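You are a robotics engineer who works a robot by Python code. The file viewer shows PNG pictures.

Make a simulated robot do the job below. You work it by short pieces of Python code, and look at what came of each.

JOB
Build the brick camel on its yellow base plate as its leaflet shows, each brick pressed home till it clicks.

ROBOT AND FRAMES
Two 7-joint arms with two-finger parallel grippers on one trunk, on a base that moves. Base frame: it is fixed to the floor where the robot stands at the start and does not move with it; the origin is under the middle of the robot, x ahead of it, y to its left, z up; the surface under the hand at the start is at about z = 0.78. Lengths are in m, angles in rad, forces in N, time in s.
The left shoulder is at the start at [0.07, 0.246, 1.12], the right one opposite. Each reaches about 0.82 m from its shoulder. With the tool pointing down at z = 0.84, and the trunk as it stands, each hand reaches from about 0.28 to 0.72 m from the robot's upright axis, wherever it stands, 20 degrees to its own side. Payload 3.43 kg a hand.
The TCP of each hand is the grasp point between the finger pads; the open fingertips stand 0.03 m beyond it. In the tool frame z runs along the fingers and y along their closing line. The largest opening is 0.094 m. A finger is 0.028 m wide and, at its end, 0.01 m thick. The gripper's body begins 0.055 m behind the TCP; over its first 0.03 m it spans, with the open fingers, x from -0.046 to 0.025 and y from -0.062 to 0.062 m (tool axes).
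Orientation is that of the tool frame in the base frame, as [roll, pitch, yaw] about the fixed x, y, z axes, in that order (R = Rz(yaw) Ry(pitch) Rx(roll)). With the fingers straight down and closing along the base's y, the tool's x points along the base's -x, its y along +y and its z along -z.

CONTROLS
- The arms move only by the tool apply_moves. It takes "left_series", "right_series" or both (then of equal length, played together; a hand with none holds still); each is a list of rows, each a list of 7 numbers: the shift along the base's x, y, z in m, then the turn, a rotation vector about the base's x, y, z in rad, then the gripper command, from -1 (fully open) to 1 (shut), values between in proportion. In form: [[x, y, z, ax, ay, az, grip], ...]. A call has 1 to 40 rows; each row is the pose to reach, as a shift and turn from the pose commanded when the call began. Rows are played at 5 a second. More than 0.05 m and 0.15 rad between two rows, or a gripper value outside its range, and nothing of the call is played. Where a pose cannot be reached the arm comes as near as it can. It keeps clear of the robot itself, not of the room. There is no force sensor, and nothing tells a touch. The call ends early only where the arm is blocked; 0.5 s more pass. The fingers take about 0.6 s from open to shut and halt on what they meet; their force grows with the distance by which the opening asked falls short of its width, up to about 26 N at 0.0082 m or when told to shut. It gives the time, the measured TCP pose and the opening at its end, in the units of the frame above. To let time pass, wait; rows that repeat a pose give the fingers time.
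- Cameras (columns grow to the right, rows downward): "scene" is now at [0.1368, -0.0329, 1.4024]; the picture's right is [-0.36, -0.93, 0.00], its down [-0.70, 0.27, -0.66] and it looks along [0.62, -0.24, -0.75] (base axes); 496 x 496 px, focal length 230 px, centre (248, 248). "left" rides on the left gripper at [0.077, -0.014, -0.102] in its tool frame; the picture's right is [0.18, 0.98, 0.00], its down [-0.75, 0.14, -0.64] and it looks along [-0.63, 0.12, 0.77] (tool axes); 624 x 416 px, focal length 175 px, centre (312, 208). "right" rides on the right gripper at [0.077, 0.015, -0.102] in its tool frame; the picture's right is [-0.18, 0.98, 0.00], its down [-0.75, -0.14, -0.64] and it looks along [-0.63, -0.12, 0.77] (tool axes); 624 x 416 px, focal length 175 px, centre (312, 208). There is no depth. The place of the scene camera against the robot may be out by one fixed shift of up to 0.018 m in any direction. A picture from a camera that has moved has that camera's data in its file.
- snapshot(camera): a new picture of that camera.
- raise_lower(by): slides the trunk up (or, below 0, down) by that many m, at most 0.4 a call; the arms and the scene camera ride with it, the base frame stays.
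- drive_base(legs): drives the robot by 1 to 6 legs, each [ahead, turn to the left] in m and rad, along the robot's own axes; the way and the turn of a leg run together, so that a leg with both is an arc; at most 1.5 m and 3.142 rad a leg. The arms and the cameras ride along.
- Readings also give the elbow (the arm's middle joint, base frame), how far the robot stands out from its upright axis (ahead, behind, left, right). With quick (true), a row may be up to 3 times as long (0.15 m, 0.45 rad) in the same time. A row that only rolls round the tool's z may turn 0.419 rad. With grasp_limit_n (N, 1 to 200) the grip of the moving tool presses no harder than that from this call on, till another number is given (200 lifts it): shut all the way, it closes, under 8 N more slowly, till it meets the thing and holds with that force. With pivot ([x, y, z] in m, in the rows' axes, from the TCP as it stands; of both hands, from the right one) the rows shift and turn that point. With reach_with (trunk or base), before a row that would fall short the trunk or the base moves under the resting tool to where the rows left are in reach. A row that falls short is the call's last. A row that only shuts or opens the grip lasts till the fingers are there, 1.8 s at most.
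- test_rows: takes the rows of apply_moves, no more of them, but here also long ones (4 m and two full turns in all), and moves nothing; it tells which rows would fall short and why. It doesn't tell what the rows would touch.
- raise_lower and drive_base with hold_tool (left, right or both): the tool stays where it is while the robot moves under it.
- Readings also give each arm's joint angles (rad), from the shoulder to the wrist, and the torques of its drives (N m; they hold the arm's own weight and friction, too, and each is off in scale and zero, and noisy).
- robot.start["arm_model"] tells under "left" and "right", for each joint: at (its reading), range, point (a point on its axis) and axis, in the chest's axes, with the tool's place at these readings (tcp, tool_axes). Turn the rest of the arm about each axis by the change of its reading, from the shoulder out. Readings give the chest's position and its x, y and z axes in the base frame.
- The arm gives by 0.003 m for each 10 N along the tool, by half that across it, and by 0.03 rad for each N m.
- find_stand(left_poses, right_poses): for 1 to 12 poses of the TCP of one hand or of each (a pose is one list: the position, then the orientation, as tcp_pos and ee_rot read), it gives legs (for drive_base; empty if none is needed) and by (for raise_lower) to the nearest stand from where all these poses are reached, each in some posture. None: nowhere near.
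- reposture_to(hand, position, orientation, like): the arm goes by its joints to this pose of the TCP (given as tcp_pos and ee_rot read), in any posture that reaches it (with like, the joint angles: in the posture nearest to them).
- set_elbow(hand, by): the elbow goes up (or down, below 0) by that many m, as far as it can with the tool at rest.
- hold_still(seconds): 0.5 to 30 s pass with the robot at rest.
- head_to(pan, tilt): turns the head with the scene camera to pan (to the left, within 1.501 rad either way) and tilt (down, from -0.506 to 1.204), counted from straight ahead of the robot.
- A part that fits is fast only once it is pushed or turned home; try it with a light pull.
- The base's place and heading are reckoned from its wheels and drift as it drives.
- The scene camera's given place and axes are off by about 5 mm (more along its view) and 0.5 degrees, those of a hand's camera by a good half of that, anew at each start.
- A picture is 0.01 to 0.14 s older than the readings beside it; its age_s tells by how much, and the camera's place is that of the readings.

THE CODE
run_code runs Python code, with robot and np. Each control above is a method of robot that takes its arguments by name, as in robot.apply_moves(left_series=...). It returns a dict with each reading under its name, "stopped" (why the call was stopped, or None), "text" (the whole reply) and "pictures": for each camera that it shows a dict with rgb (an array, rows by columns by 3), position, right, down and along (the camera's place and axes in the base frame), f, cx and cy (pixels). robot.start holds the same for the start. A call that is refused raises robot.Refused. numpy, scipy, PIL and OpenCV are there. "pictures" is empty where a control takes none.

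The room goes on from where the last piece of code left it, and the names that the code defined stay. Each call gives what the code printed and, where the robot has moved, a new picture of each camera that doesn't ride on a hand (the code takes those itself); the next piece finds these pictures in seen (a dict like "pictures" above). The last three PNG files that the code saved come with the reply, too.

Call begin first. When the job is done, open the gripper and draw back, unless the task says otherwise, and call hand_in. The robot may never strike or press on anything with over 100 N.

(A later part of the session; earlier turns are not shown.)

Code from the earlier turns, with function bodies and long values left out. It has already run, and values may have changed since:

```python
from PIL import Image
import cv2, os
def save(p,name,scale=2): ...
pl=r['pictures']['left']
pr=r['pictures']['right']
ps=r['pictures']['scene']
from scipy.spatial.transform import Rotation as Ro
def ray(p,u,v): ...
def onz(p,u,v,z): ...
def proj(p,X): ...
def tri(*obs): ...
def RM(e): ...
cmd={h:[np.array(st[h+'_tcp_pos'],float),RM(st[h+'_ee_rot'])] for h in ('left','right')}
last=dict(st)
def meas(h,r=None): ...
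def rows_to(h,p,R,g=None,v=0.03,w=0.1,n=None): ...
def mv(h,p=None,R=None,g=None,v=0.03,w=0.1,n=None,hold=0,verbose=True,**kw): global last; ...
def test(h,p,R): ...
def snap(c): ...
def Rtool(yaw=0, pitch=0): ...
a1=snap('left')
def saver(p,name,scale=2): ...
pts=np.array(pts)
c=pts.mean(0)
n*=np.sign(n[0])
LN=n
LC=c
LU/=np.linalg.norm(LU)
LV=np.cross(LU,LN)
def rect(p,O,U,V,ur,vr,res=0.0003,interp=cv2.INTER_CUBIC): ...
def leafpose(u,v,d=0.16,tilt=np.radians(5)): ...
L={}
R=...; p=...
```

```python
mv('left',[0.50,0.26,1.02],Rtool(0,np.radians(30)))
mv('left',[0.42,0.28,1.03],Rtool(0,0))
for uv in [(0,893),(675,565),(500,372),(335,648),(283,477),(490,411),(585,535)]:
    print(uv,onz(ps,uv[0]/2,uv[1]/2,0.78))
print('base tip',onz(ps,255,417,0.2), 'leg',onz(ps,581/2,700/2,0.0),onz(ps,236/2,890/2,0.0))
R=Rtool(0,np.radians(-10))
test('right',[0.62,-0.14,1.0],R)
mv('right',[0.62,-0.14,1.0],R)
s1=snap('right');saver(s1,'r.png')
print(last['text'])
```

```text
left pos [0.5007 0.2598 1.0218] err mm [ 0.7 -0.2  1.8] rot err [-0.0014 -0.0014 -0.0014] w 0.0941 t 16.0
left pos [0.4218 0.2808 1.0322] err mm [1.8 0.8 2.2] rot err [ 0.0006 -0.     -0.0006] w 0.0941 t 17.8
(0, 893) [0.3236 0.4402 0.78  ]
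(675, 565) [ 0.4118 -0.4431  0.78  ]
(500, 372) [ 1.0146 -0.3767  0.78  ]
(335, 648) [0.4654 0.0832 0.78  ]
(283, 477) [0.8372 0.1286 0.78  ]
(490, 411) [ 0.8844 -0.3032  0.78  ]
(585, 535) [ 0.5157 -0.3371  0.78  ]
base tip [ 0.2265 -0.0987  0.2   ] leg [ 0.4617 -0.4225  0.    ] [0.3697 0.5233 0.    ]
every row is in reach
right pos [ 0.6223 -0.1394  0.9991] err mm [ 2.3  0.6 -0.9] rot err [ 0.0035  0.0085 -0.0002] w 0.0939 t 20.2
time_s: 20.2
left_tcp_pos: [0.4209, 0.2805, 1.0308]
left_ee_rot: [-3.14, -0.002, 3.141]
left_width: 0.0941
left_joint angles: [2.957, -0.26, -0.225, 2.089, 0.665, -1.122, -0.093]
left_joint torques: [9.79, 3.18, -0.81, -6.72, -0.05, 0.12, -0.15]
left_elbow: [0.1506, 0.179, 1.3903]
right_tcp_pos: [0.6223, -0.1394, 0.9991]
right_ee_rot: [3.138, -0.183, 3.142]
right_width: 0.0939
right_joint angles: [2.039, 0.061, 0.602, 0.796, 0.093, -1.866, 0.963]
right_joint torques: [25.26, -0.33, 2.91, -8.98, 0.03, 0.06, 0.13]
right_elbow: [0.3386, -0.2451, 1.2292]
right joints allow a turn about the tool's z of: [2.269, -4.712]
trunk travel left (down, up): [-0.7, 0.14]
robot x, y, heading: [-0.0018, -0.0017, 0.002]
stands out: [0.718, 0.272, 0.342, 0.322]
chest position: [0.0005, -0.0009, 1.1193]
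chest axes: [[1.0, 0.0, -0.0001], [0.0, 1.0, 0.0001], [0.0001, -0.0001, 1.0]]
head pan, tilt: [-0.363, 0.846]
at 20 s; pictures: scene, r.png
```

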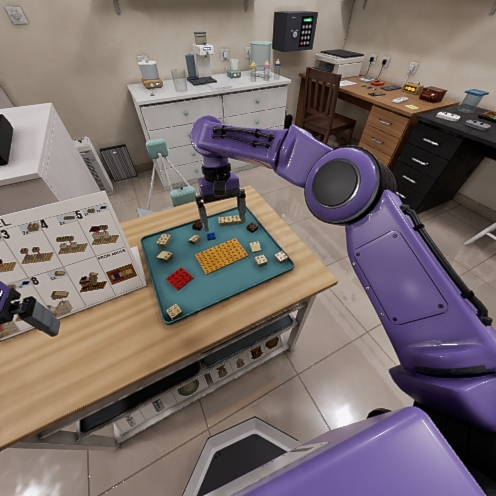

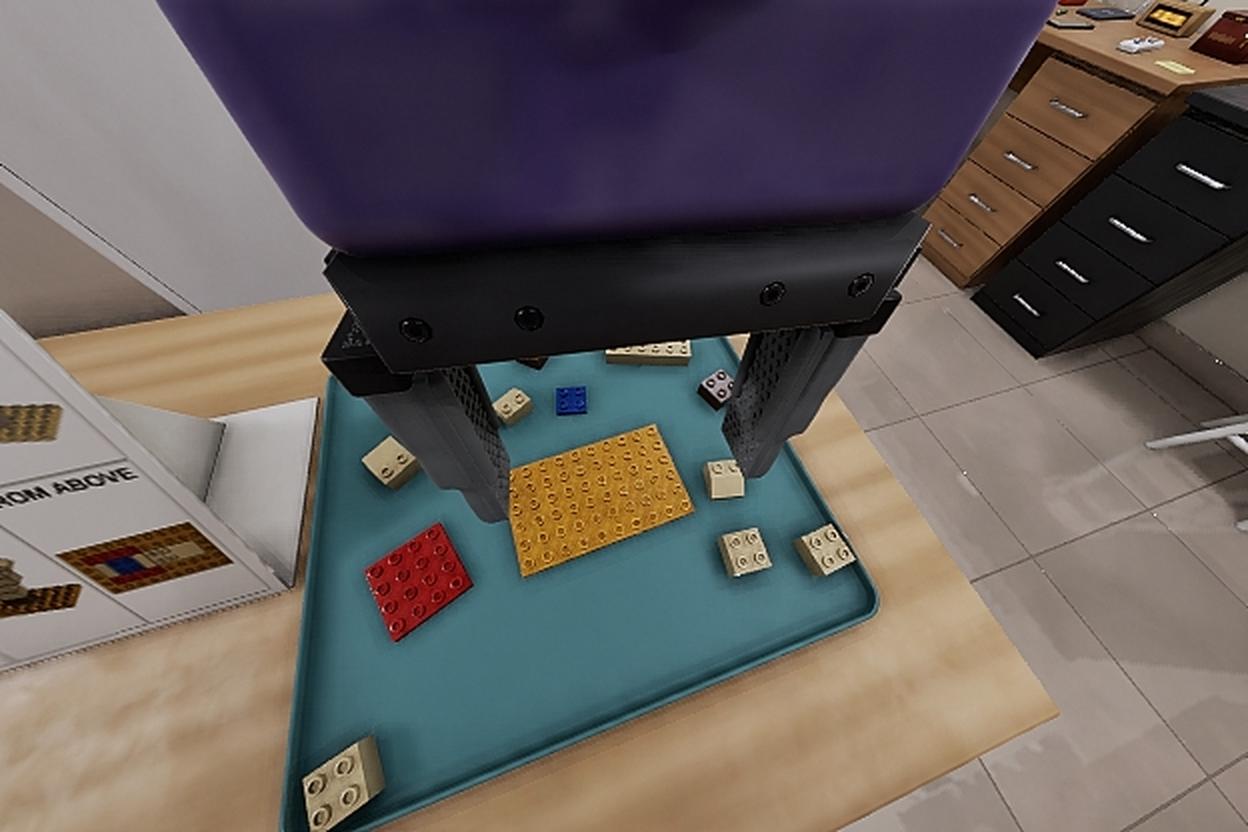

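```python
def top(p,xr,yr,z,res=0.0004):
    # picture up = +x, right = -y
    return rect(p,[0,0,z],[0,-1,0],[1,0,0],(-yr[1],-yr[0]),xr,res)
Image.fromarray(top(seen['scene'],(0.42,0.92),(-0.38,0.18),0.795,0.0005)).save('a.png')
print(tri((pr,660/2,85/2),(ps,510/2,835/2)),tri((pr,770/2,60/2),(ps,418/2,880/2)))
print('shelf corner',tri((pr,560/2,228/2),(ps,579/2,697/2)),tri((pr,935/2,100/2),(ps,232/2,880/2)))
r=robot.head_to(pan=0.0,tilt=1.2); s2=r['pictures']['scene'] if r['pictures'] else snap('scene'); save(s2,'s.png')
for X in [[0.83,-0.22,0.815],[0.83,-0.08,0.815],[0.79,0.05,0.815]]:
    e=list(Ro.from_matrix(Rtool(np.pi/2)).as_euler('xyz'))
    print(robot.find_stand(right_poses=[X+e])['text'])
```

```text
(array([ 0.2425, -0.0992,  0.0618]), [array([-1.6306, -1.9268]), array([-1.8282, -1.2196])]) (array([0.2426, 0.1201, 0.1103]), [array([-1.8438, -4.0479]), array([-2.5518, -2.8915])])
shelf corner (array([ 0.4924, -0.4251, -0.0455]), [array([-1.86 , -1.569]), array([-2.0111, -1.107 ])]) (array([0.3823, 0.5041, 0.0739]), [array([-0.2135, -1.0019]), array([-0.4589, -0.8146])])
legs: [[0.15, 0.0], [0.0, 0.524]]
by: -0.1
legs: [[0.15, 0.0], [0.0, 0.524]]
by: -0.1
legs: [[0.075, 0.0], [0.0, 1.047]]
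by: 0.0
at 21 s; pictures: scene, a.png, s.png
```

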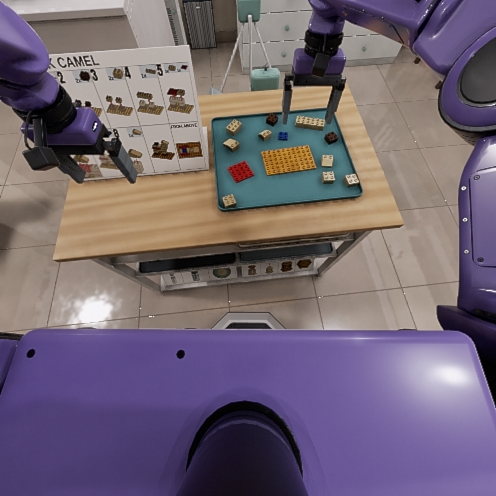

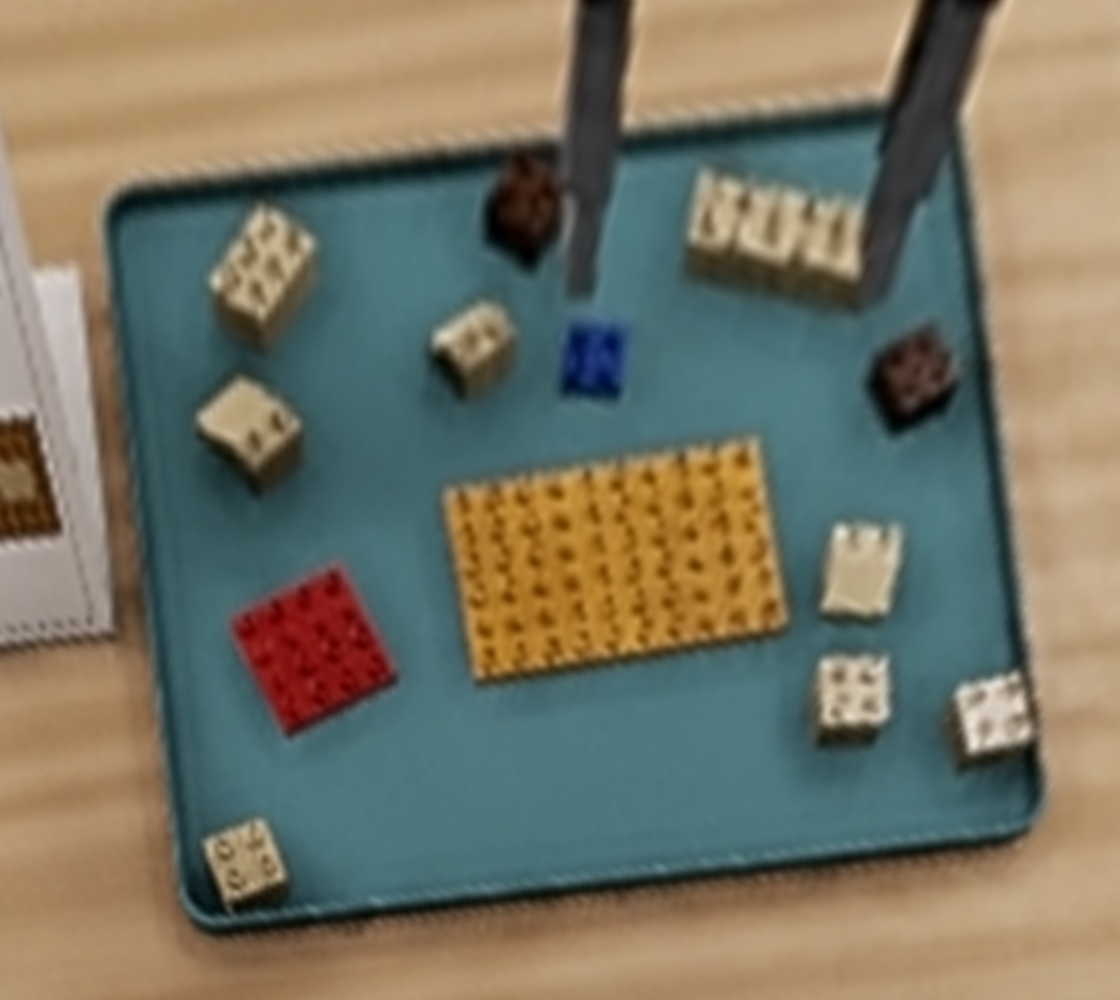

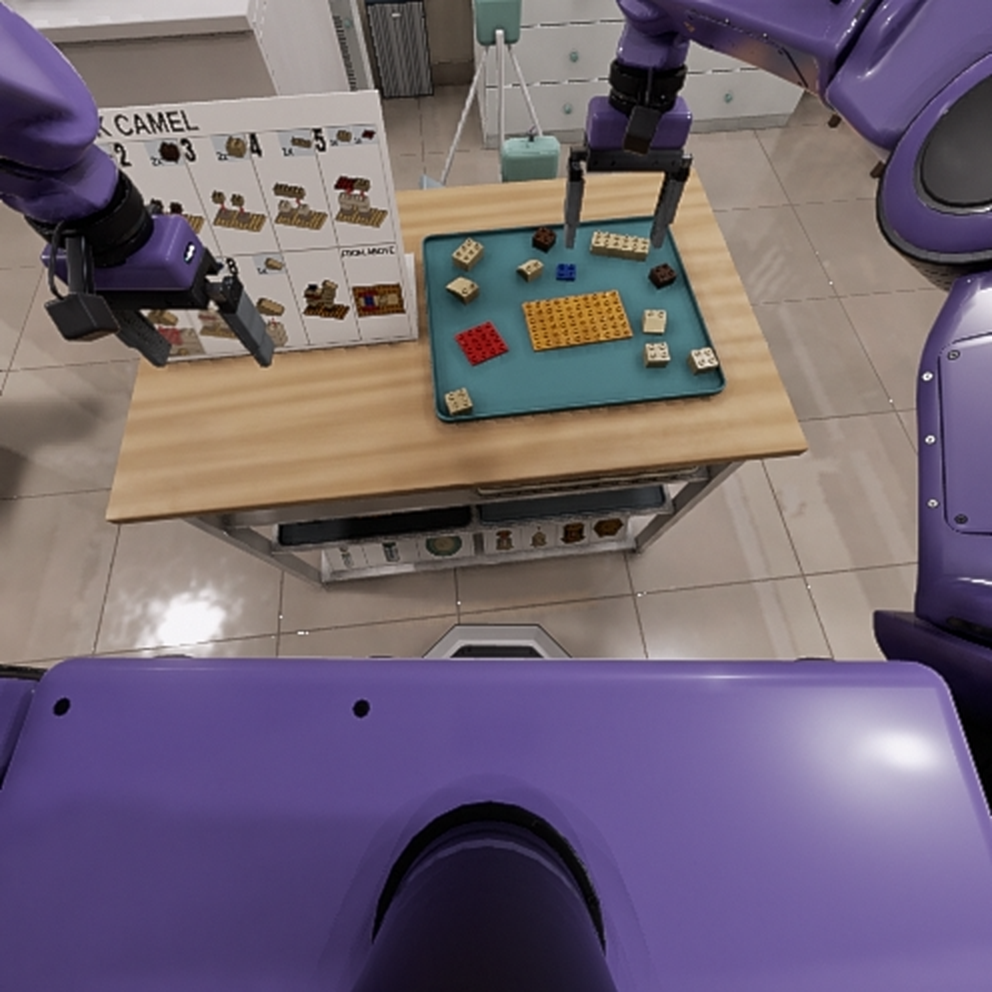

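```python
mv('right',[0.45,-0.27,1.0],Rtool(0,0))
r=robot.drive_base(legs=[[0.115,0.0],[0.0,0.3]]); last=r; print(r['text'])
for h in ('left','right'): cmd[h]=list(meas(h))
r=robot.head_to(pan=-0.5,tilt=1.0); last=r
s3=snap('scene'); save(s3,'s.png')
```

```text
right pos [ 0.4518 -0.2684  0.9987] err mm [ 1.8  1.6 -1.3] rot err [0.0026 0.007  0.0056] w 0.0939 t 23.6
time_s: 26.2
left_tcp_pos: [0.4333, 0.393, 1.03]
left_ee_rot: [-3.141, -0.003, -2.839]
left_width: 0.0941
left_joint angles: [2.955, -0.258, -0.225, 2.087, 0.663, -1.121, -0.091]
left_joint torques: [9.75, 2.77, -1.35, -6.19, -0.25, 0.24, -0.16]
left_elbow: [0.2072, 0.2126, 1.3909]
right_tcp_pos: [0.6264, -0.1202, 1.0001]
right_ee_rot: [3.141, -0.008, -2.835]
right_width: 0.0939
right_joint angles: [2.766, 0.635, 0.302, 1.997, -0.452, -1.269, 0.901]
right_joint torques: [14.51, -4.85, 5.25, -6.75, 0.06, 0.06, 0.13]
right_elbow: [0.4124, -0.3378, 1.333]
trunk travel left (down, up): [-0.701, 0.139]
robot x, y, heading: [0.1166, 0.0017, 0.3]
stands out: [0.513, 0.272, 0.342, 0.488]
chest position: [0.1143, -0.001, 1.1204]
chest axes: [[0.9546, 0.298, -0.0002], [-0.298, 0.9546, -0.0004], [0.0, 0.0004, 1.0]]
head pan, tilt: [-0.002, 1.201]
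at 28 s; pictures: scene, s.png
```

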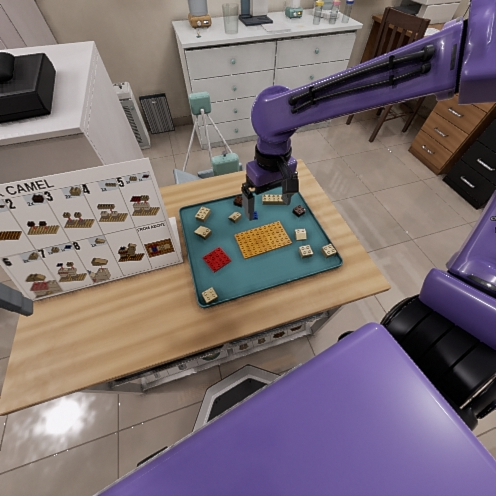

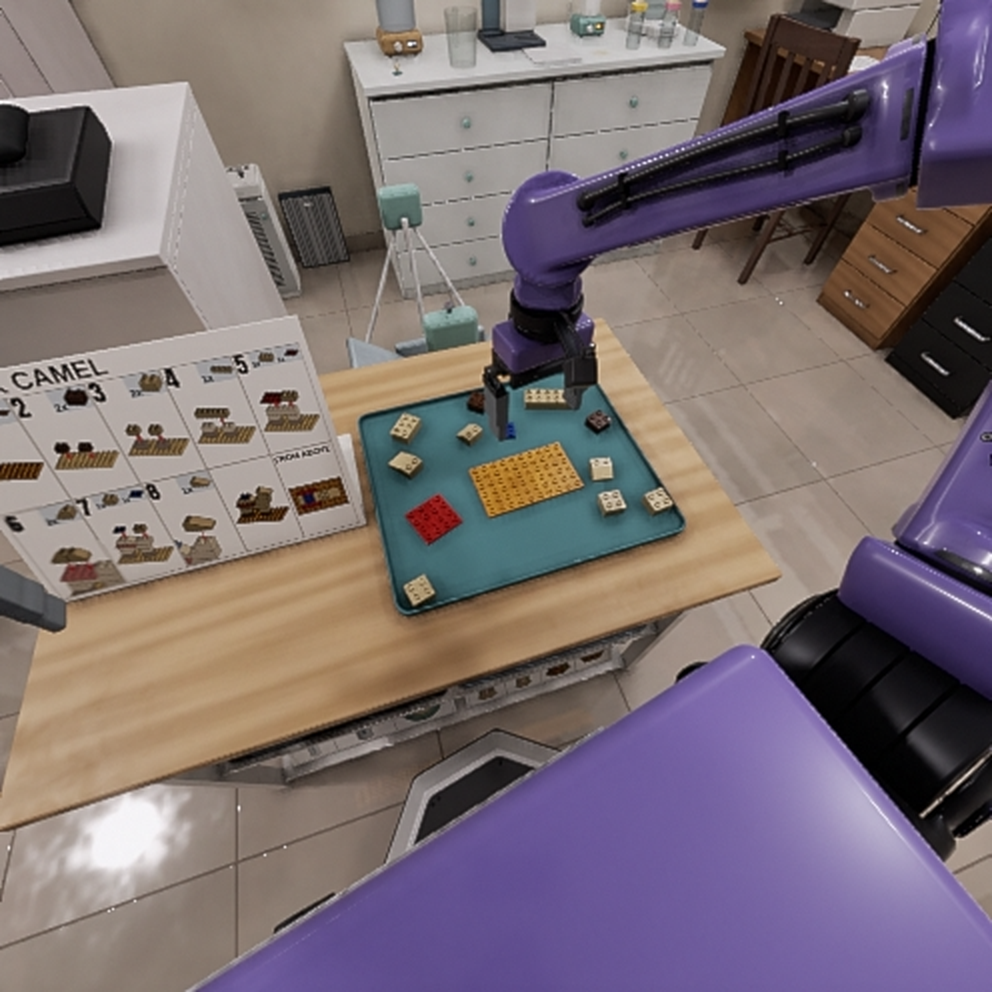

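```python
PC=np.array([0.64,-0.128,0.79])
CAMR=np.array([0.077,0.015,-0.102])
def look(X,yaw,z,back=0.04,pitch=0):
    # TCP so that X lies 'back' ahead of the camera's foot point
    R=Rtool(yaw,pitch); f=np.array([np.cos(yaw),np.sin(yaw),0])
    p=np.array([X[0],X[1],z])+f*(0.077-back)
    return p,R
V=[]
for yaw,z,back in [(0.16,0.90,0.05),(0.9,0.90,0.05),(1.73,0.90,0.06),(1.73,0.86,0.07)]:
    p,R=look(PC,yaw,z,back)
    mv('right',p,R,w=0.14,hold=2)
    V.append(snap('right'))
saver(V[0],'a.png');saver(V[2],'b.png');saver(V[3],'c.png')
print(last['text'])
```

```text
right pos [ 0.666  -0.1257  0.8998] err mm [-0.6551 -2.0016 -0.2   ] rot err [0.0045 0.0007 0.0046] w 0.0939 t 29.0
right pos [ 0.6559 -0.1091  0.9   ] err mm [-0.8835 -2.2498  0.    ] rot err [0.0038 0.0016 0.0046] w 0.0939 t 31.0
right pos [ 0.6365 -0.1141  0.8994] err mm [-0.805 -2.885 -0.6  ] rot err [0.0016 0.0029 0.0016] w 0.0939 t 32.7
right pos [ 0.636  -0.1239  0.8583] err mm [-2.8903 -2.8115 -1.7   ] rot err [ 0.0014  0.0039 -0.0004] w 0.0939 t 33.6
time_s: 33.6
left_tcp_pos: [0.4332, 0.3927, 1.0302]
left_ee_rot: [-3.141, -0.003, -2.841]
left_width: 0.0941
left_joint angles: [2.955, -0.258, -0.225, 2.087, 0.663, -1.121, -0.091]
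left_joint torques: [9.51, 2.8, -1.3, -7.1, -0.13, 0.23, -0.22]
left_elbow: [0.2072, 0.2126, 1.3909]
right_tcp_pos: [0.636, -0.1239, 0.8583]
right_ee_rot: [3.138, 0.002, -1.412]
right_width: 0.0939
right_joint angles: [2.257, 0.848, 0.525, 1.955, -0.977, -1.148, -0.33]
right_joint torques: [17.0, -4.1, 6.19, -2.88, 0.0, 0.15, 0.18]
right_elbow: [0.4811, -0.3594, 1.2309]
right joints allow a turn about the tool's z of: [4.712, -2.793]
trunk travel left (down, up): [-0.701, 0.139]
robot x, y, heading: [0.1166, 0.0017, 0.3]
stands out: [0.526, 0.272, 0.342, 0.534]
chest position: [0.1143, -0.0014, 1.1203]
chest axes: [[0.9546, 0.298, 0.0], [-0.298, 0.9546, 0.0], [0.0, 0.0, 1.0]]
head pan, tilt: [-0.497, 0.998]
at 34 s; pictures: scene, a.png, b.png, c.png
```

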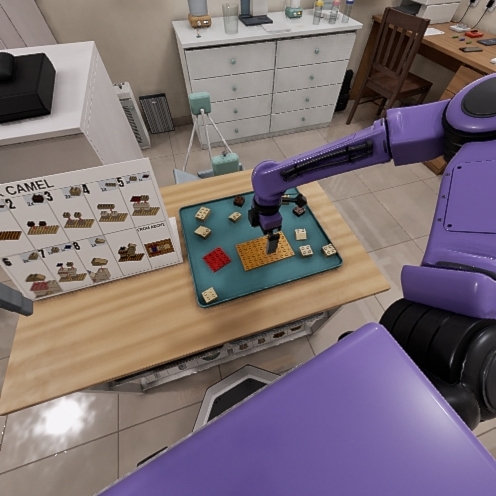

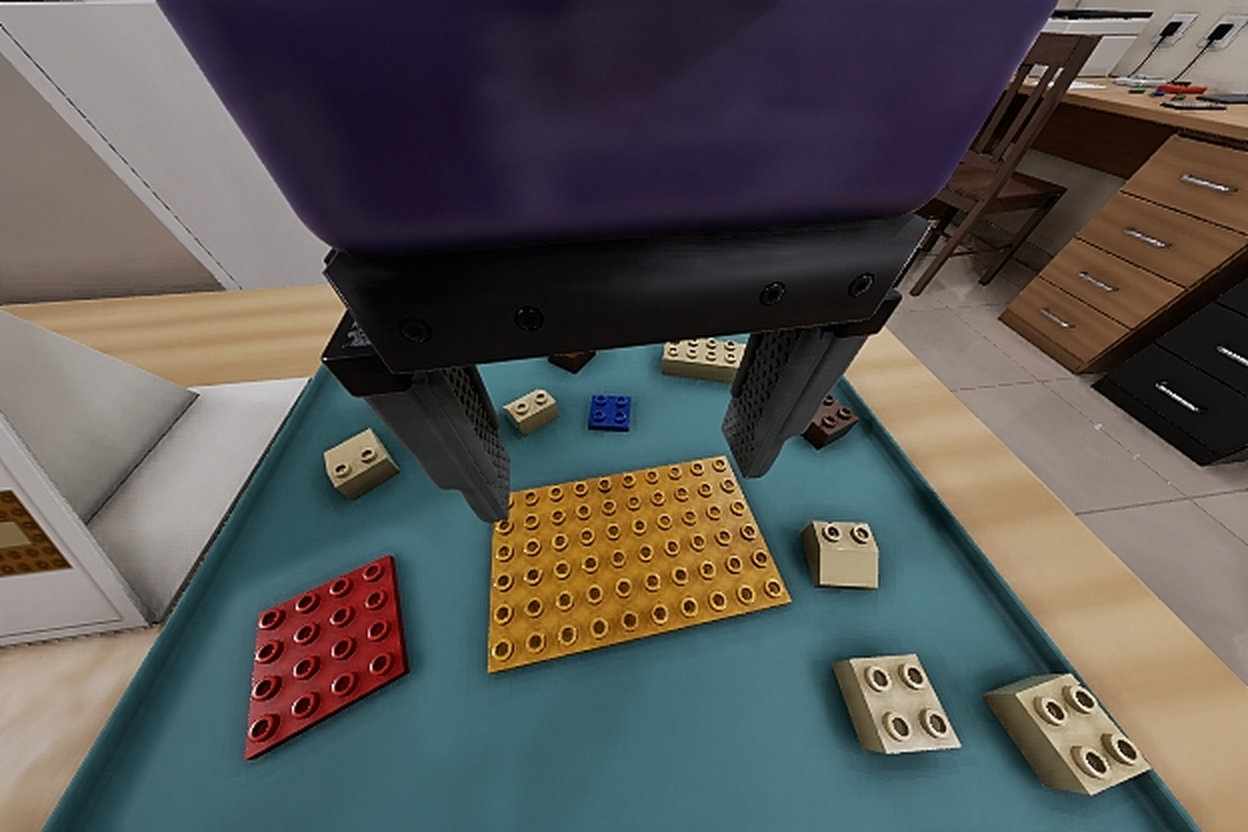

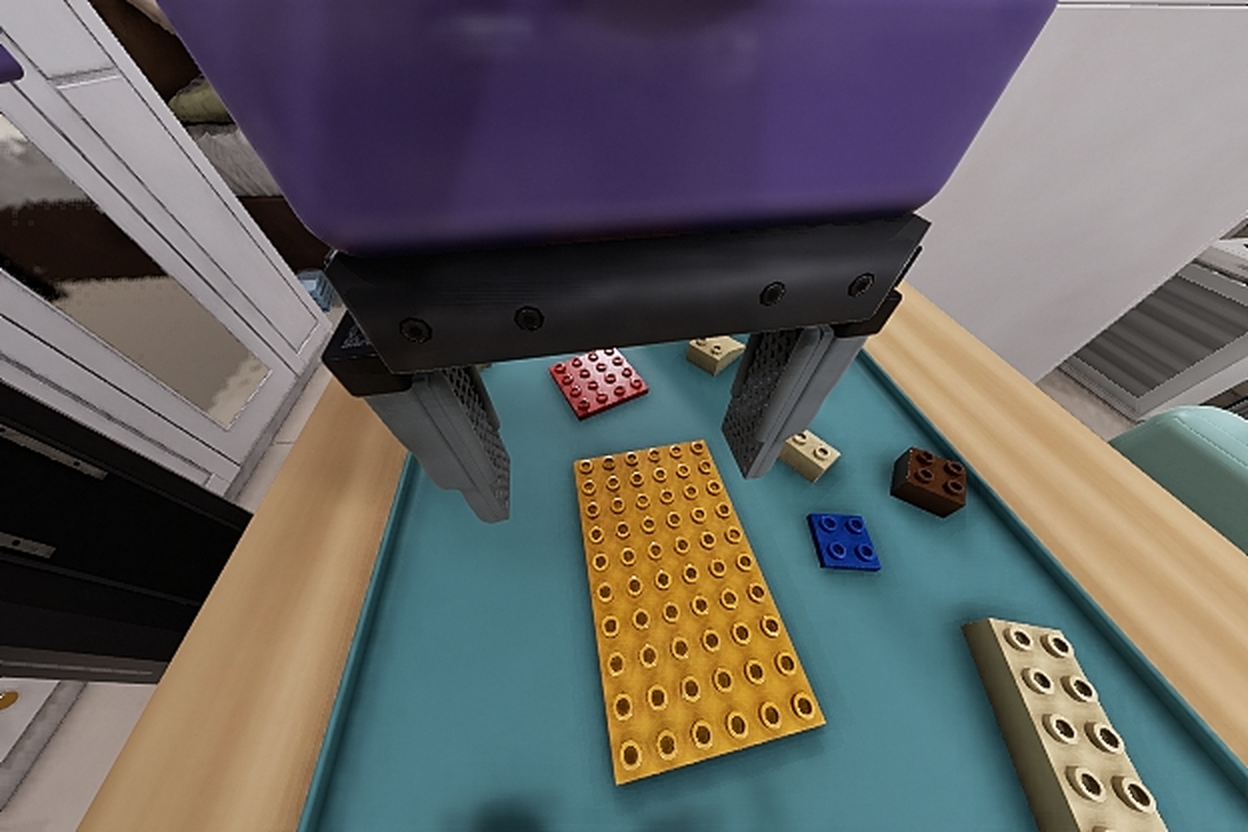

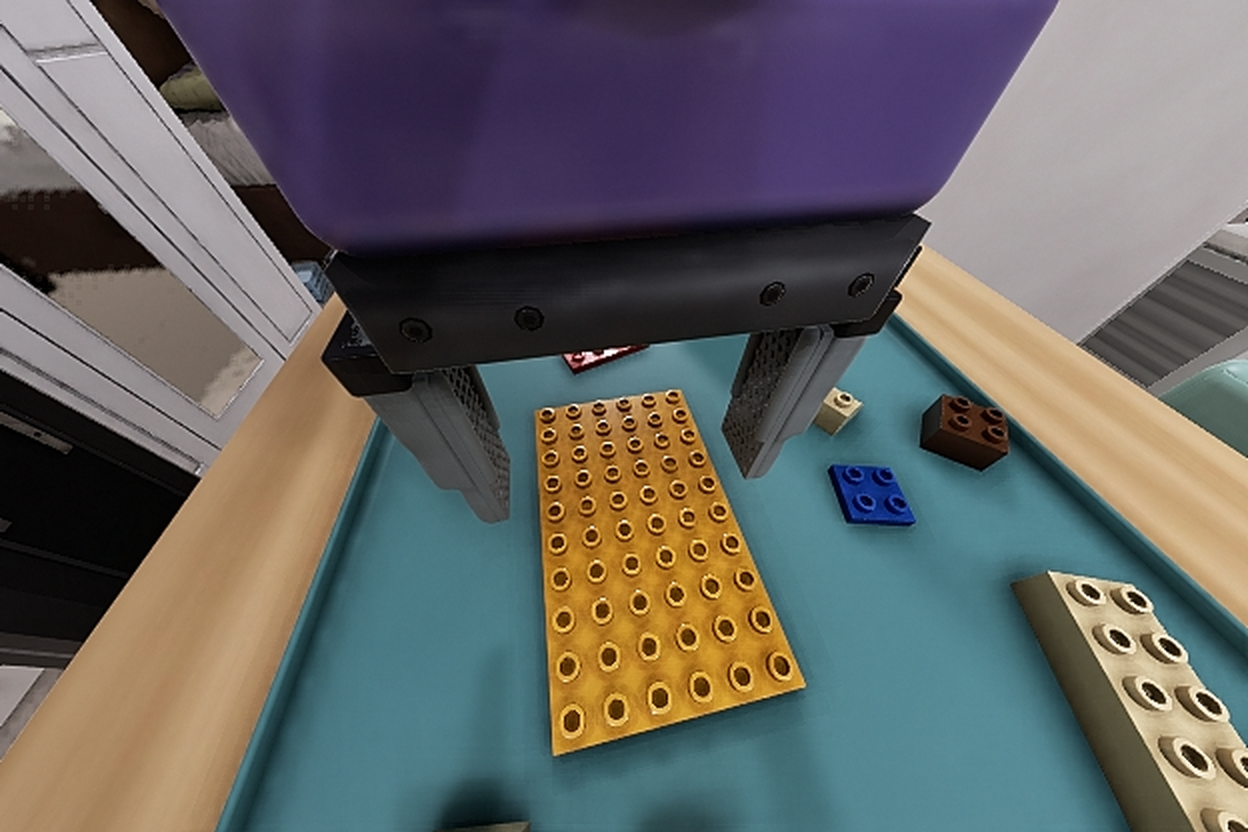

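```python
for yaw,z,back,pitch in [(2.5,0.88,0.05,0),(3.3,0.89,0.05,0),(2.5,0.95,0.03,0),(1.73,0.95,0.07,0.25),(1.73,0.88,0.0,-0.25),(1.0,0.87,0.06,0)]:
    p,R=look(PC,yaw,z,back,pitch)
    if pitch<0: p=p-np.array([np.cos(yaw),np.sin(yaw),0])*0.06
    if pitch>0: p=p+np.array([np.cos(yaw),np.sin(yaw),0])*0.04
    mv('right',p,R,w=0.14,hold=2)
    V.append(snap('right'))
Image.fromarray(top(V[3],(0.57,0.72),(-0.23,-0.03),0.792,0.00015)).save('a.png')
Image.fromarray(np.vstack([np.hstack([V[i+j]['rgb'][::-1,::-1] for j in range(2)]) for i in (4,6,8)])).save('b.png')
for v in V:
    p,R=v['tcp']; print(R.T@(v['position']-p),R.T@v['right'],R.T@v['along'],v['age_s'])
```

```text
right pos [ 0.6187 -0.1142  0.88  ] err mm [ 0.3309 -2.3587  0.    ] rot err [-0.0007  0.0018  0.0006] w 0.0939 t 35.8
right pos [ 0.6121 -0.1345  0.8891] err mm [-1.238  -2.2409 -0.9   ] rot err [-0.0007  0.0009  0.0016] w 0.0939 t 37.6
right pos [ 0.6014 -0.1016  0.9483] err mm [-0.9463 -1.7282 -1.7   ] rot err [-0.0007 -0.002   0.0036] w 0.0939 t 39.3
right pos [ 0.6319 -0.0834  0.951 ] err mm [-0.649  -1.8056  1.    ] rot err [0.0007 0.0017 0.002 ] w 0.0939 t 41.2
right pos [ 0.6365 -0.1143  0.8804] err mm [-0.805 -3.085  0.4  ] rot err [ 0.0006  0.0026 -0.001 ] w 0.0939 t 42.6
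right pos [ 0.6488 -0.1157  0.869 ] err mm [-0.3851 -2.005  -1.    ] rot err [-0.0011  0.0038  0.0016] w 0.0939 t 44.3
[ 0.0794  0.0144 -0.1011] [-0.1829  0.9831  0.    ] [-0.6301 -0.1172  0.7677] 0.036
[ 0.0799  0.0158 -0.0998] [-0.1837  0.983   0.0001] [-0.6296 -0.1178  0.7679] 0.022
[ 0.0779  0.0158 -0.1017] [-0.1825  0.9832  0.001 ] [-0.6307 -0.1178  0.767 ] 0.025
[ 0.0762  0.0142 -0.102 ] [-0.1831  0.9831  0.0012] [-0.6305 -0.1184  0.7671] 0.033
[ 0.0751  0.0164 -0.1008] [-0.185   0.9827 -0.0007] [-0.6319 -0.1184  0.766 ] 0.046
[ 0.0772  0.015  -0.1017] [-0.1832  0.9831  0.0006] [-0.6319 -0.118   0.7661] 0.032
[ 0.0774  0.0155 -0.1029] [-0.1811  0.9835  0.0014] [-0.6304 -0.1171  0.7674] 0.035
[ 0.077   0.0163 -0.1007] [-0.1845  0.9828 -0.0003] [-0.6285 -0.1178  0.7688] 0.037
[ 0.077   0.0153 -0.1001] [-0.1844  0.9829  0.0017] [-0.6311 -0.1196  0.7664] 0.023
[ 0.0775  0.0158 -0.1013] [-0.1841  0.9829 -0.0014] [-0.6306 -0.117   0.7671] 0.025
at 44 s; pictures: scene, a.png, b.png
```

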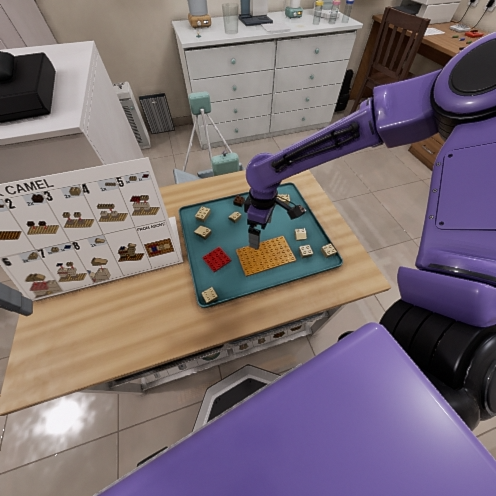

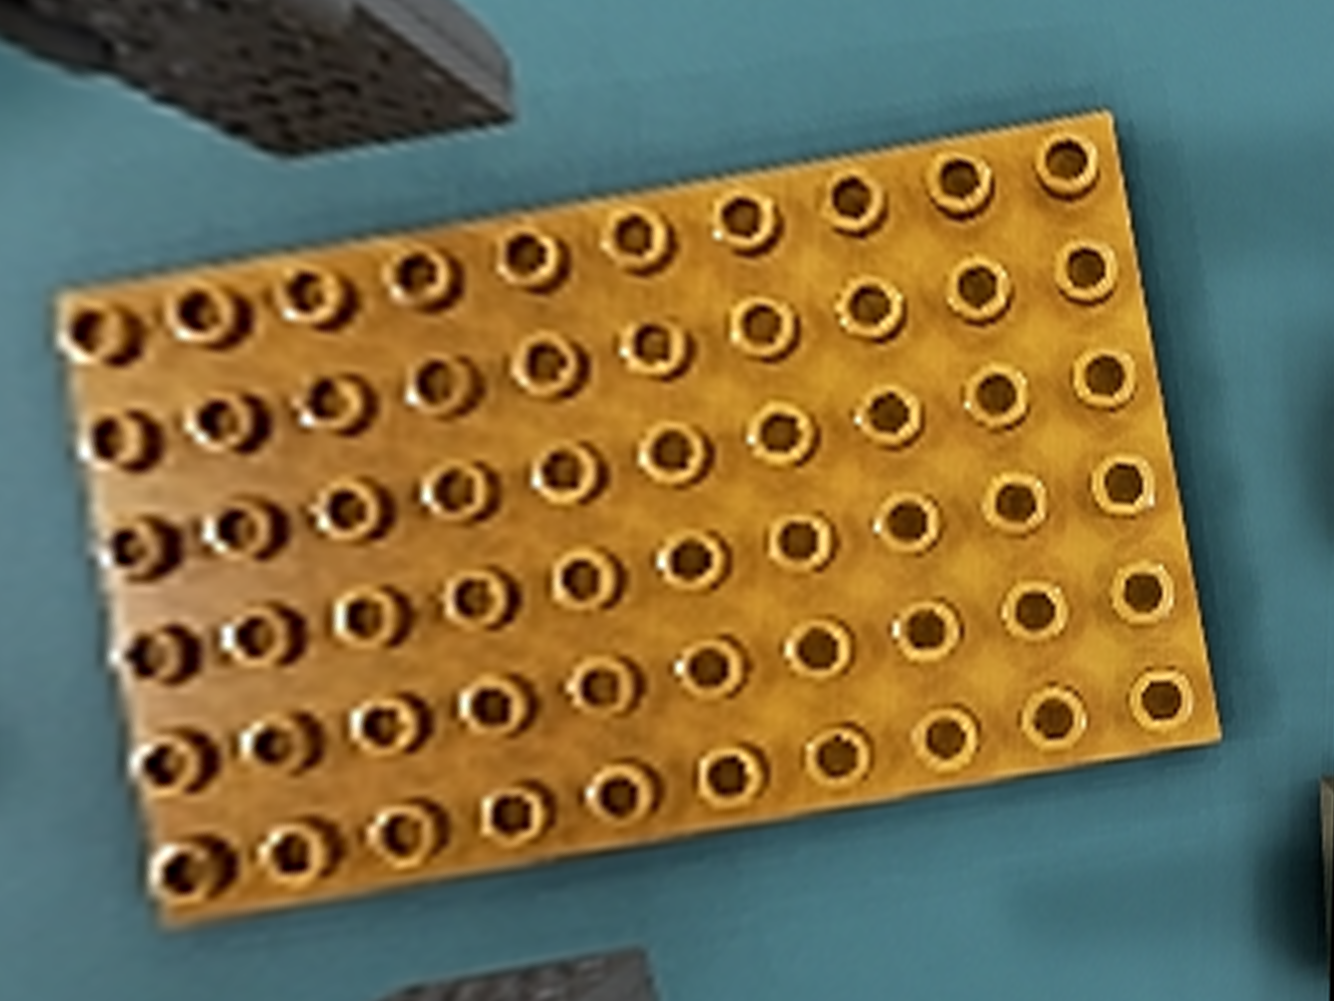

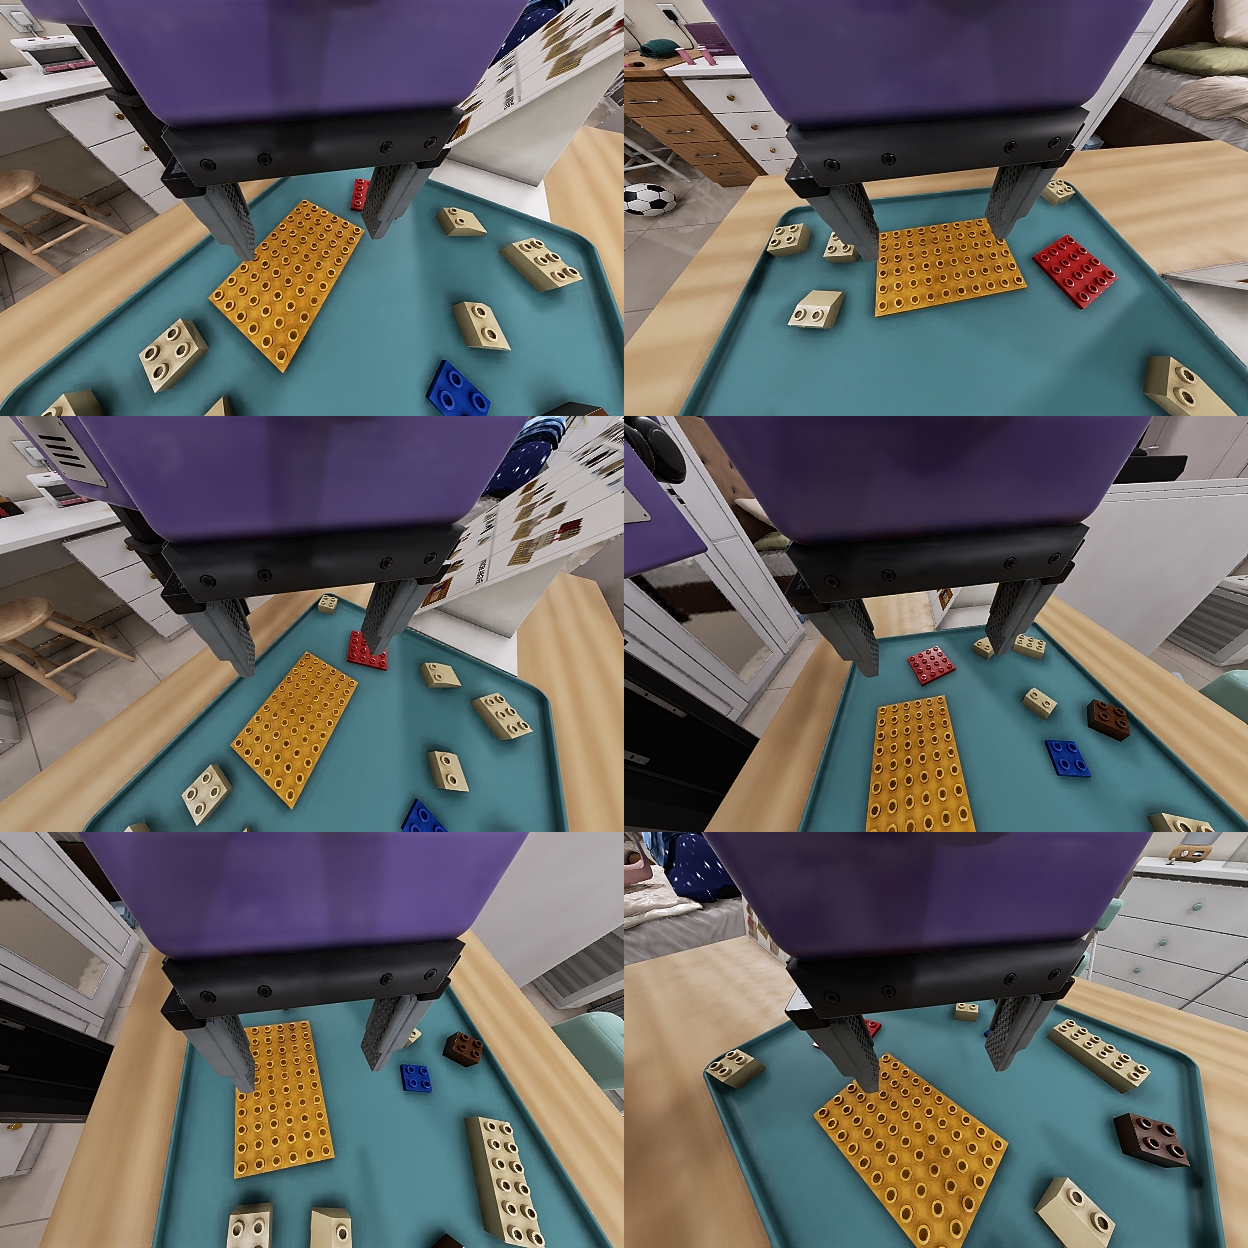

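```python
from scipy.optimize import least_squares
from scipy import ndimage as ndi
def camR(p): return np.stack([p['right'],p['down'],p['along']],1)
def mkcam(p,t,Rc):
    q=dict(p); q['position']=np.array(t); q['right'],q['down'],q['along']=Rc[:,0],Rc[:,1],Rc[:,2]; return q
def ortho(M):
    U,S,Vt=np.linalg.svd(M); return U@Vt
def Rz(a): return Ro.from_euler('z',a).as_matrix()
PITCH=0.016
# plate frame: X along columns (tail->head), Y along rows, Z up; origin: plate centre on top surface
def studs(nx,ny,z): return np.array([[(i-(nx-1)/2)*PITCH,(j-(ny-1)/2)*PITCH,z] for i in range(nx) for j in range(ny)])
def samp(img,q):
    q=np.asarray(q,np.float32)-0.5
    sh=q.shape[:-1]
    q=q.reshape(-1,q.shape[-2] if q.ndim>2 else 1,2)
    return cv2.remap(img,q[...,0],q[...,1],cv2.INTER_CUBIC).reshape(sh+img.shape[2:])
res=0.0002
g=np.arange(-26,27)*res; rr=np.hypot(*np.meshgrid(g,g))
TPL=np.clip((rr-0.00295)/0.0004,-1,1)*(rr<0.0045); 
TPL[TPL>0]/=TPL[TPL>0].sum(); TPL[TPL<0]/=-TPL[TPL<0].sum(); TPL=TPL.astype(np.float32)
def findstud(p,gray,X,Ro_,s=0.004):
    k=int(s/res); gg=np.arange(-26-k,27+k)*res; uu,vv=np.meshgrid(gg,gg)
    P=X+uu[...,None]*Ro_[:,0]+vv[...,None]*Ro_[:,1]
    q=proj(p,P)
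    if q.min()<1 or q[...,0].max()>623 or q[...,1].max()>415: return None
    pa=samp(gray,q)
    c=cv2.matchTemplate(pa,TPL,cv2.TM_CCORR)
    i,j=np.unravel_index(c.argmax(),c.shape)
    if i in(0,2*k) or j in(0,2*k): return None
    di=0.5*(c[i-1,j]-c[i+1,j])/(c[i-1,j]-2*c[i,j]+c[i+1,j]); dj=0.5*(c[i,j-1]-c[i,j+1])/(c[i,j-1]-2*c[i,j]+c[i,j+1])
    Xn=X+(j+dj-k)*res*Ro_[:,0]+(i+di-k)*res*Ro_[:,1]
    return proj(p,Xn),c[i,j]/max(pa.mean(),1),Xn
def pert(t,R,x): return t+x[:3],Ro.from_rotvec(x[3:6]).as_matrix()@R
def yellow(p):
    a=p['rgb'].astype(np.float32); return ((a[...,0]-a[...,2])>0.3*a[...,0]+8)
def fitplate(p,t,R,ss=(0.006,0.002),SH=0.0036):
    S=studs(10,6,SH); gray=p['rgb'].astype(np.float32).mean(2); ym=ndi.uniform_filter(yellow(p).astype(np.float32),5)
    for s in ss:
        ob=[]
        for k,sx in enumerate(S):
            f=findstud(p,gray,t+R@sx,R,s)
            if f and f[1]>0.15 and samp(ym,f[0][None])[0]>0.7: ob.append((k,f[0],f[1]))
        K=[o[0] for o in ob]; U=np.array([o[1] for o in ob])
        def fn(x):
            t2,R2=pert(t,R,x); return (proj(p,t2+S[K]@R2.T)-U).ravel()
        so=least_squares(fn,np.zeros(6),loss='soft_l1',f_scale=0.2,x_scale=[.001]*3+[.01]*3)
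        t,R=pert(t,R,so.x)
    return t,R,K,U,so.fun.reshape(-1,2)
t0=np.array([0.6420,-0.1265,0.790]);R0=Rz(-np.pi/2+0.176)
for v in V:
    t,R,K,U,e=fitplate(v,t0,R0); v['pl']=(t,R,K,U)
    print(len(K),'rms',np.sqrt((e**2).mean()).round(3),t,Ro.from_matrix(R).as_euler('xyz'))
```

```text
50 rms 0.047 [ 0.6449 -0.1314  0.7926] [ 0.0063  0.0072 -1.3929]
50 rms 0.055 [ 0.6445 -0.1323  0.7926] [-0.0007  0.0092 -1.3937]
50 rms 0.048 [ 0.6467 -0.1332  0.7941] [-0.0073  0.0066 -1.3929]
60 rms 0.054 [ 0.6425 -0.1263  0.7937] [-0.0051  0.0059 -1.396 ]
4 rms 0.346 [ 0.6438 -0.1262  0.8062] [ 0.5121 -0.0084 -1.3432]
8 rms 0.744 [ 0.6398 -0.1188  0.7878] [-0.2184 -0.1017 -1.3248]
1 rms 0.0 [ 0.6462 -0.1254  0.7839] [-0.2707  0.1706 -1.3941]
Traceback (most recent call last):
  File "code12", line 52, in <module>
    t,R,K,U,e=fitplate(v,t0,R0); v['pl']=(t,R,K,U)
              ~~~~~~~~^^^^^^^^^
  File "code12", line 47, in fitplate
    so=least_squares(fn,np.zeros(6),loss='soft_l1',f_scale=0.2,x_scale=[.001]*3+[.01]*3)
  File "code12", line 46, in fn
    t2,R2=pert(t,R,x); return (proj(p,t2+S[K]@R2.T)-U).ravel()
                               ~~~~~~~~~~~~~~~~~~~~^~
ValueError: operands could not be broadcast together with shapes (0,2) (0,)
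at 44 s; pictures: none, as the robot has not moved
```

```python
def coarse(p,t,R,s=0.02):
    a=p['rgb'].astype(np.float32); ye=(((a[...,0]-a[...,2])>0.3*a[...,0]+8)&(a[...,1]>0.5*a[...,0])).astype(np.float32); te=((a[...,2]-a[...,0])>15).astype(np.float32)
    m=ye-te; r_=0.0005; k=int(s/r_)
    us=np.arange(-172-k,173+k)*r_; vs=np.arange(-108-k,109+k)*r_; uu,vv=np.meshgrid(us,vs)
    pa=samp(m,proj(p,t+uu[...,None]*R[:,0]+vv[...,None]*R[:,1]))
    T=-np.ones((217,345),np.float32); T[12:-12,12:-12]=1
    c=cv2.matchTemplate(pa,T,cv2.TM_CCORR); i,j=np.unravel_index(c.argmax(),c.shape)
    return t+(j-k)*r_*R[:,0]+(i-k)*r_*R[:,1]
for v in V:
    tc=coarse(v,t0,R0)
    t,R,K,U,e=fitplate(v,tc,R0); v['pl']=(t,R,K,U)
    print(len(K),'rms',np.sqrt((e**2).mean()).round(3),tc,t,Ro.from_matrix(R).as_euler('xyz'))
```

```text
59 rms 0.051 [ 0.6606 -0.1283  0.79  ] [ 0.6606 -0.1286  0.7927] [ 0.0065  0.0072 -1.3928]
60 rms 0.06 [ 0.6603 -0.1293  0.79  ] [ 0.6602 -0.1295  0.7926] [ 0.0011  0.0095 -1.3939]
60 rms 0.048 [ 0.6625 -0.1305  0.79  ] [ 0.6624 -0.1304  0.794 ] [-0.007   0.0067 -1.393 ]
60 rms 0.054 [ 0.6425 -0.1264  0.79  ] [ 0.6425 -0.1263  0.7937] [-0.0051  0.0059 -1.396 ]
50 rms 0.057 [ 0.6206 -0.1202  0.79  ] [ 0.6165 -0.1217  0.7937] [-0.0082  0.0017 -1.4235]
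49 rms 0.067 [ 0.6206 -0.1202  0.79  ] [ 0.6178 -0.121   0.7939] [-0.0069 -0.0064 -1.4213]
50 rms 0.064 [ 0.6207 -0.1211  0.79  ] [ 0.6174 -0.1223  0.7944] [-0.0146  0.004  -1.4208]
36 rms 0.061 [ 0.6201 -0.1177  0.79  ] [ 0.6165 -0.1218  0.794 ] [-0.0042  0.0062 -1.4215]
50 rms 0.067 [ 0.6205 -0.1197  0.79  ] [ 0.6174 -0.1211  0.7933] [-0.0032  0.007  -1.4243]
46 rms 0.055 [ 0.6206 -0.1202  0.79  ] [ 0.6172 -0.121   0.7934] [-0.0003  0.0073 -1.4224]
at 44 s; pictures: none, as the robot has not moved
```

```python
for i,v in enumerate(V):
    Ri=R0 if i<4 else Rz(-1.422)
    tc=coarse(v,np.array([0.63,-0.125,0.7935]),Ri,0.05)
    t,R,K,U,e=fitplate(v,tc,Ri); v['pl']=(t,R,K,U)
    print(len(K),'rms',np.sqrt((e**2).mean()).round(3),tc,t,Ro.from_matrix(R).as_euler('xyz'))
r=robot.hold_still(seconds=2)
s4=snap('scene')
Image.fromarray(np.hstack([top(s,(0.42,0.92),(-0.38,0.18),0.795,0.0008) for s in (s3,s4)])).save('a.png')
v=snap('right'); t,R,K,U,e=fitplate(v,*V[-1]['pl'][:2]); print(len(K),t,Ro.from_matrix(R).as_euler('xyz'))
```

```text
59 rms 0.051 [ 0.66   -0.1283  0.7935] [ 0.6606 -0.1286  0.7927] [ 0.0065  0.0072 -1.3928]
60 rms 0.06 [ 0.6592 -0.1295  0.7935] [ 0.6602 -0.1295  0.7926] [ 0.0011  0.0095 -1.3939]
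60 rms 0.049 [ 0.662  -0.1305  0.7935] [ 0.6624 -0.1304  0.794 ] [-0.007   0.0067 -1.393 ]
60 rms 0.054 [ 0.6424 -0.1263  0.7935] [ 0.6425 -0.1263  0.7937] [-0.0051  0.0059 -1.396 ]
59 rms 0.055 [ 0.6011 -0.1243  0.7935] [ 0.6007 -0.1241  0.7938] [-0.0083  0.0018 -1.4234]
58 rms 0.07 [ 0.6025 -0.1236  0.7935] [ 0.602  -0.1234  0.794 ] [-0.008  -0.0058 -1.4213]
60 rms 0.068 [ 0.6016 -0.1247  0.7935] [ 0.6016 -0.1247  0.7946] [-0.0116  0.005  -1.4209]
43 rms 0.062 [ 0.6004 -0.1229  0.7935] [ 0.6007 -0.1242  0.794 ] [-0.0024  0.0059 -1.4216]
55 rms 0.065 [ 0.6019 -0.1231  0.7935] [ 0.6016 -0.1234  0.7934] [-0.0035  0.0069 -1.4243]
54 rms 0.055 [ 0.6014 -0.1232  0.7935] [ 0.6013 -0.1234  0.7934] [-0.0003  0.0072 -1.4225]
54 [ 0.6007 -0.1248  0.7945] [-0.0008  0.0065 -1.4224]
at 46 s; pictures: scene, a.png
```

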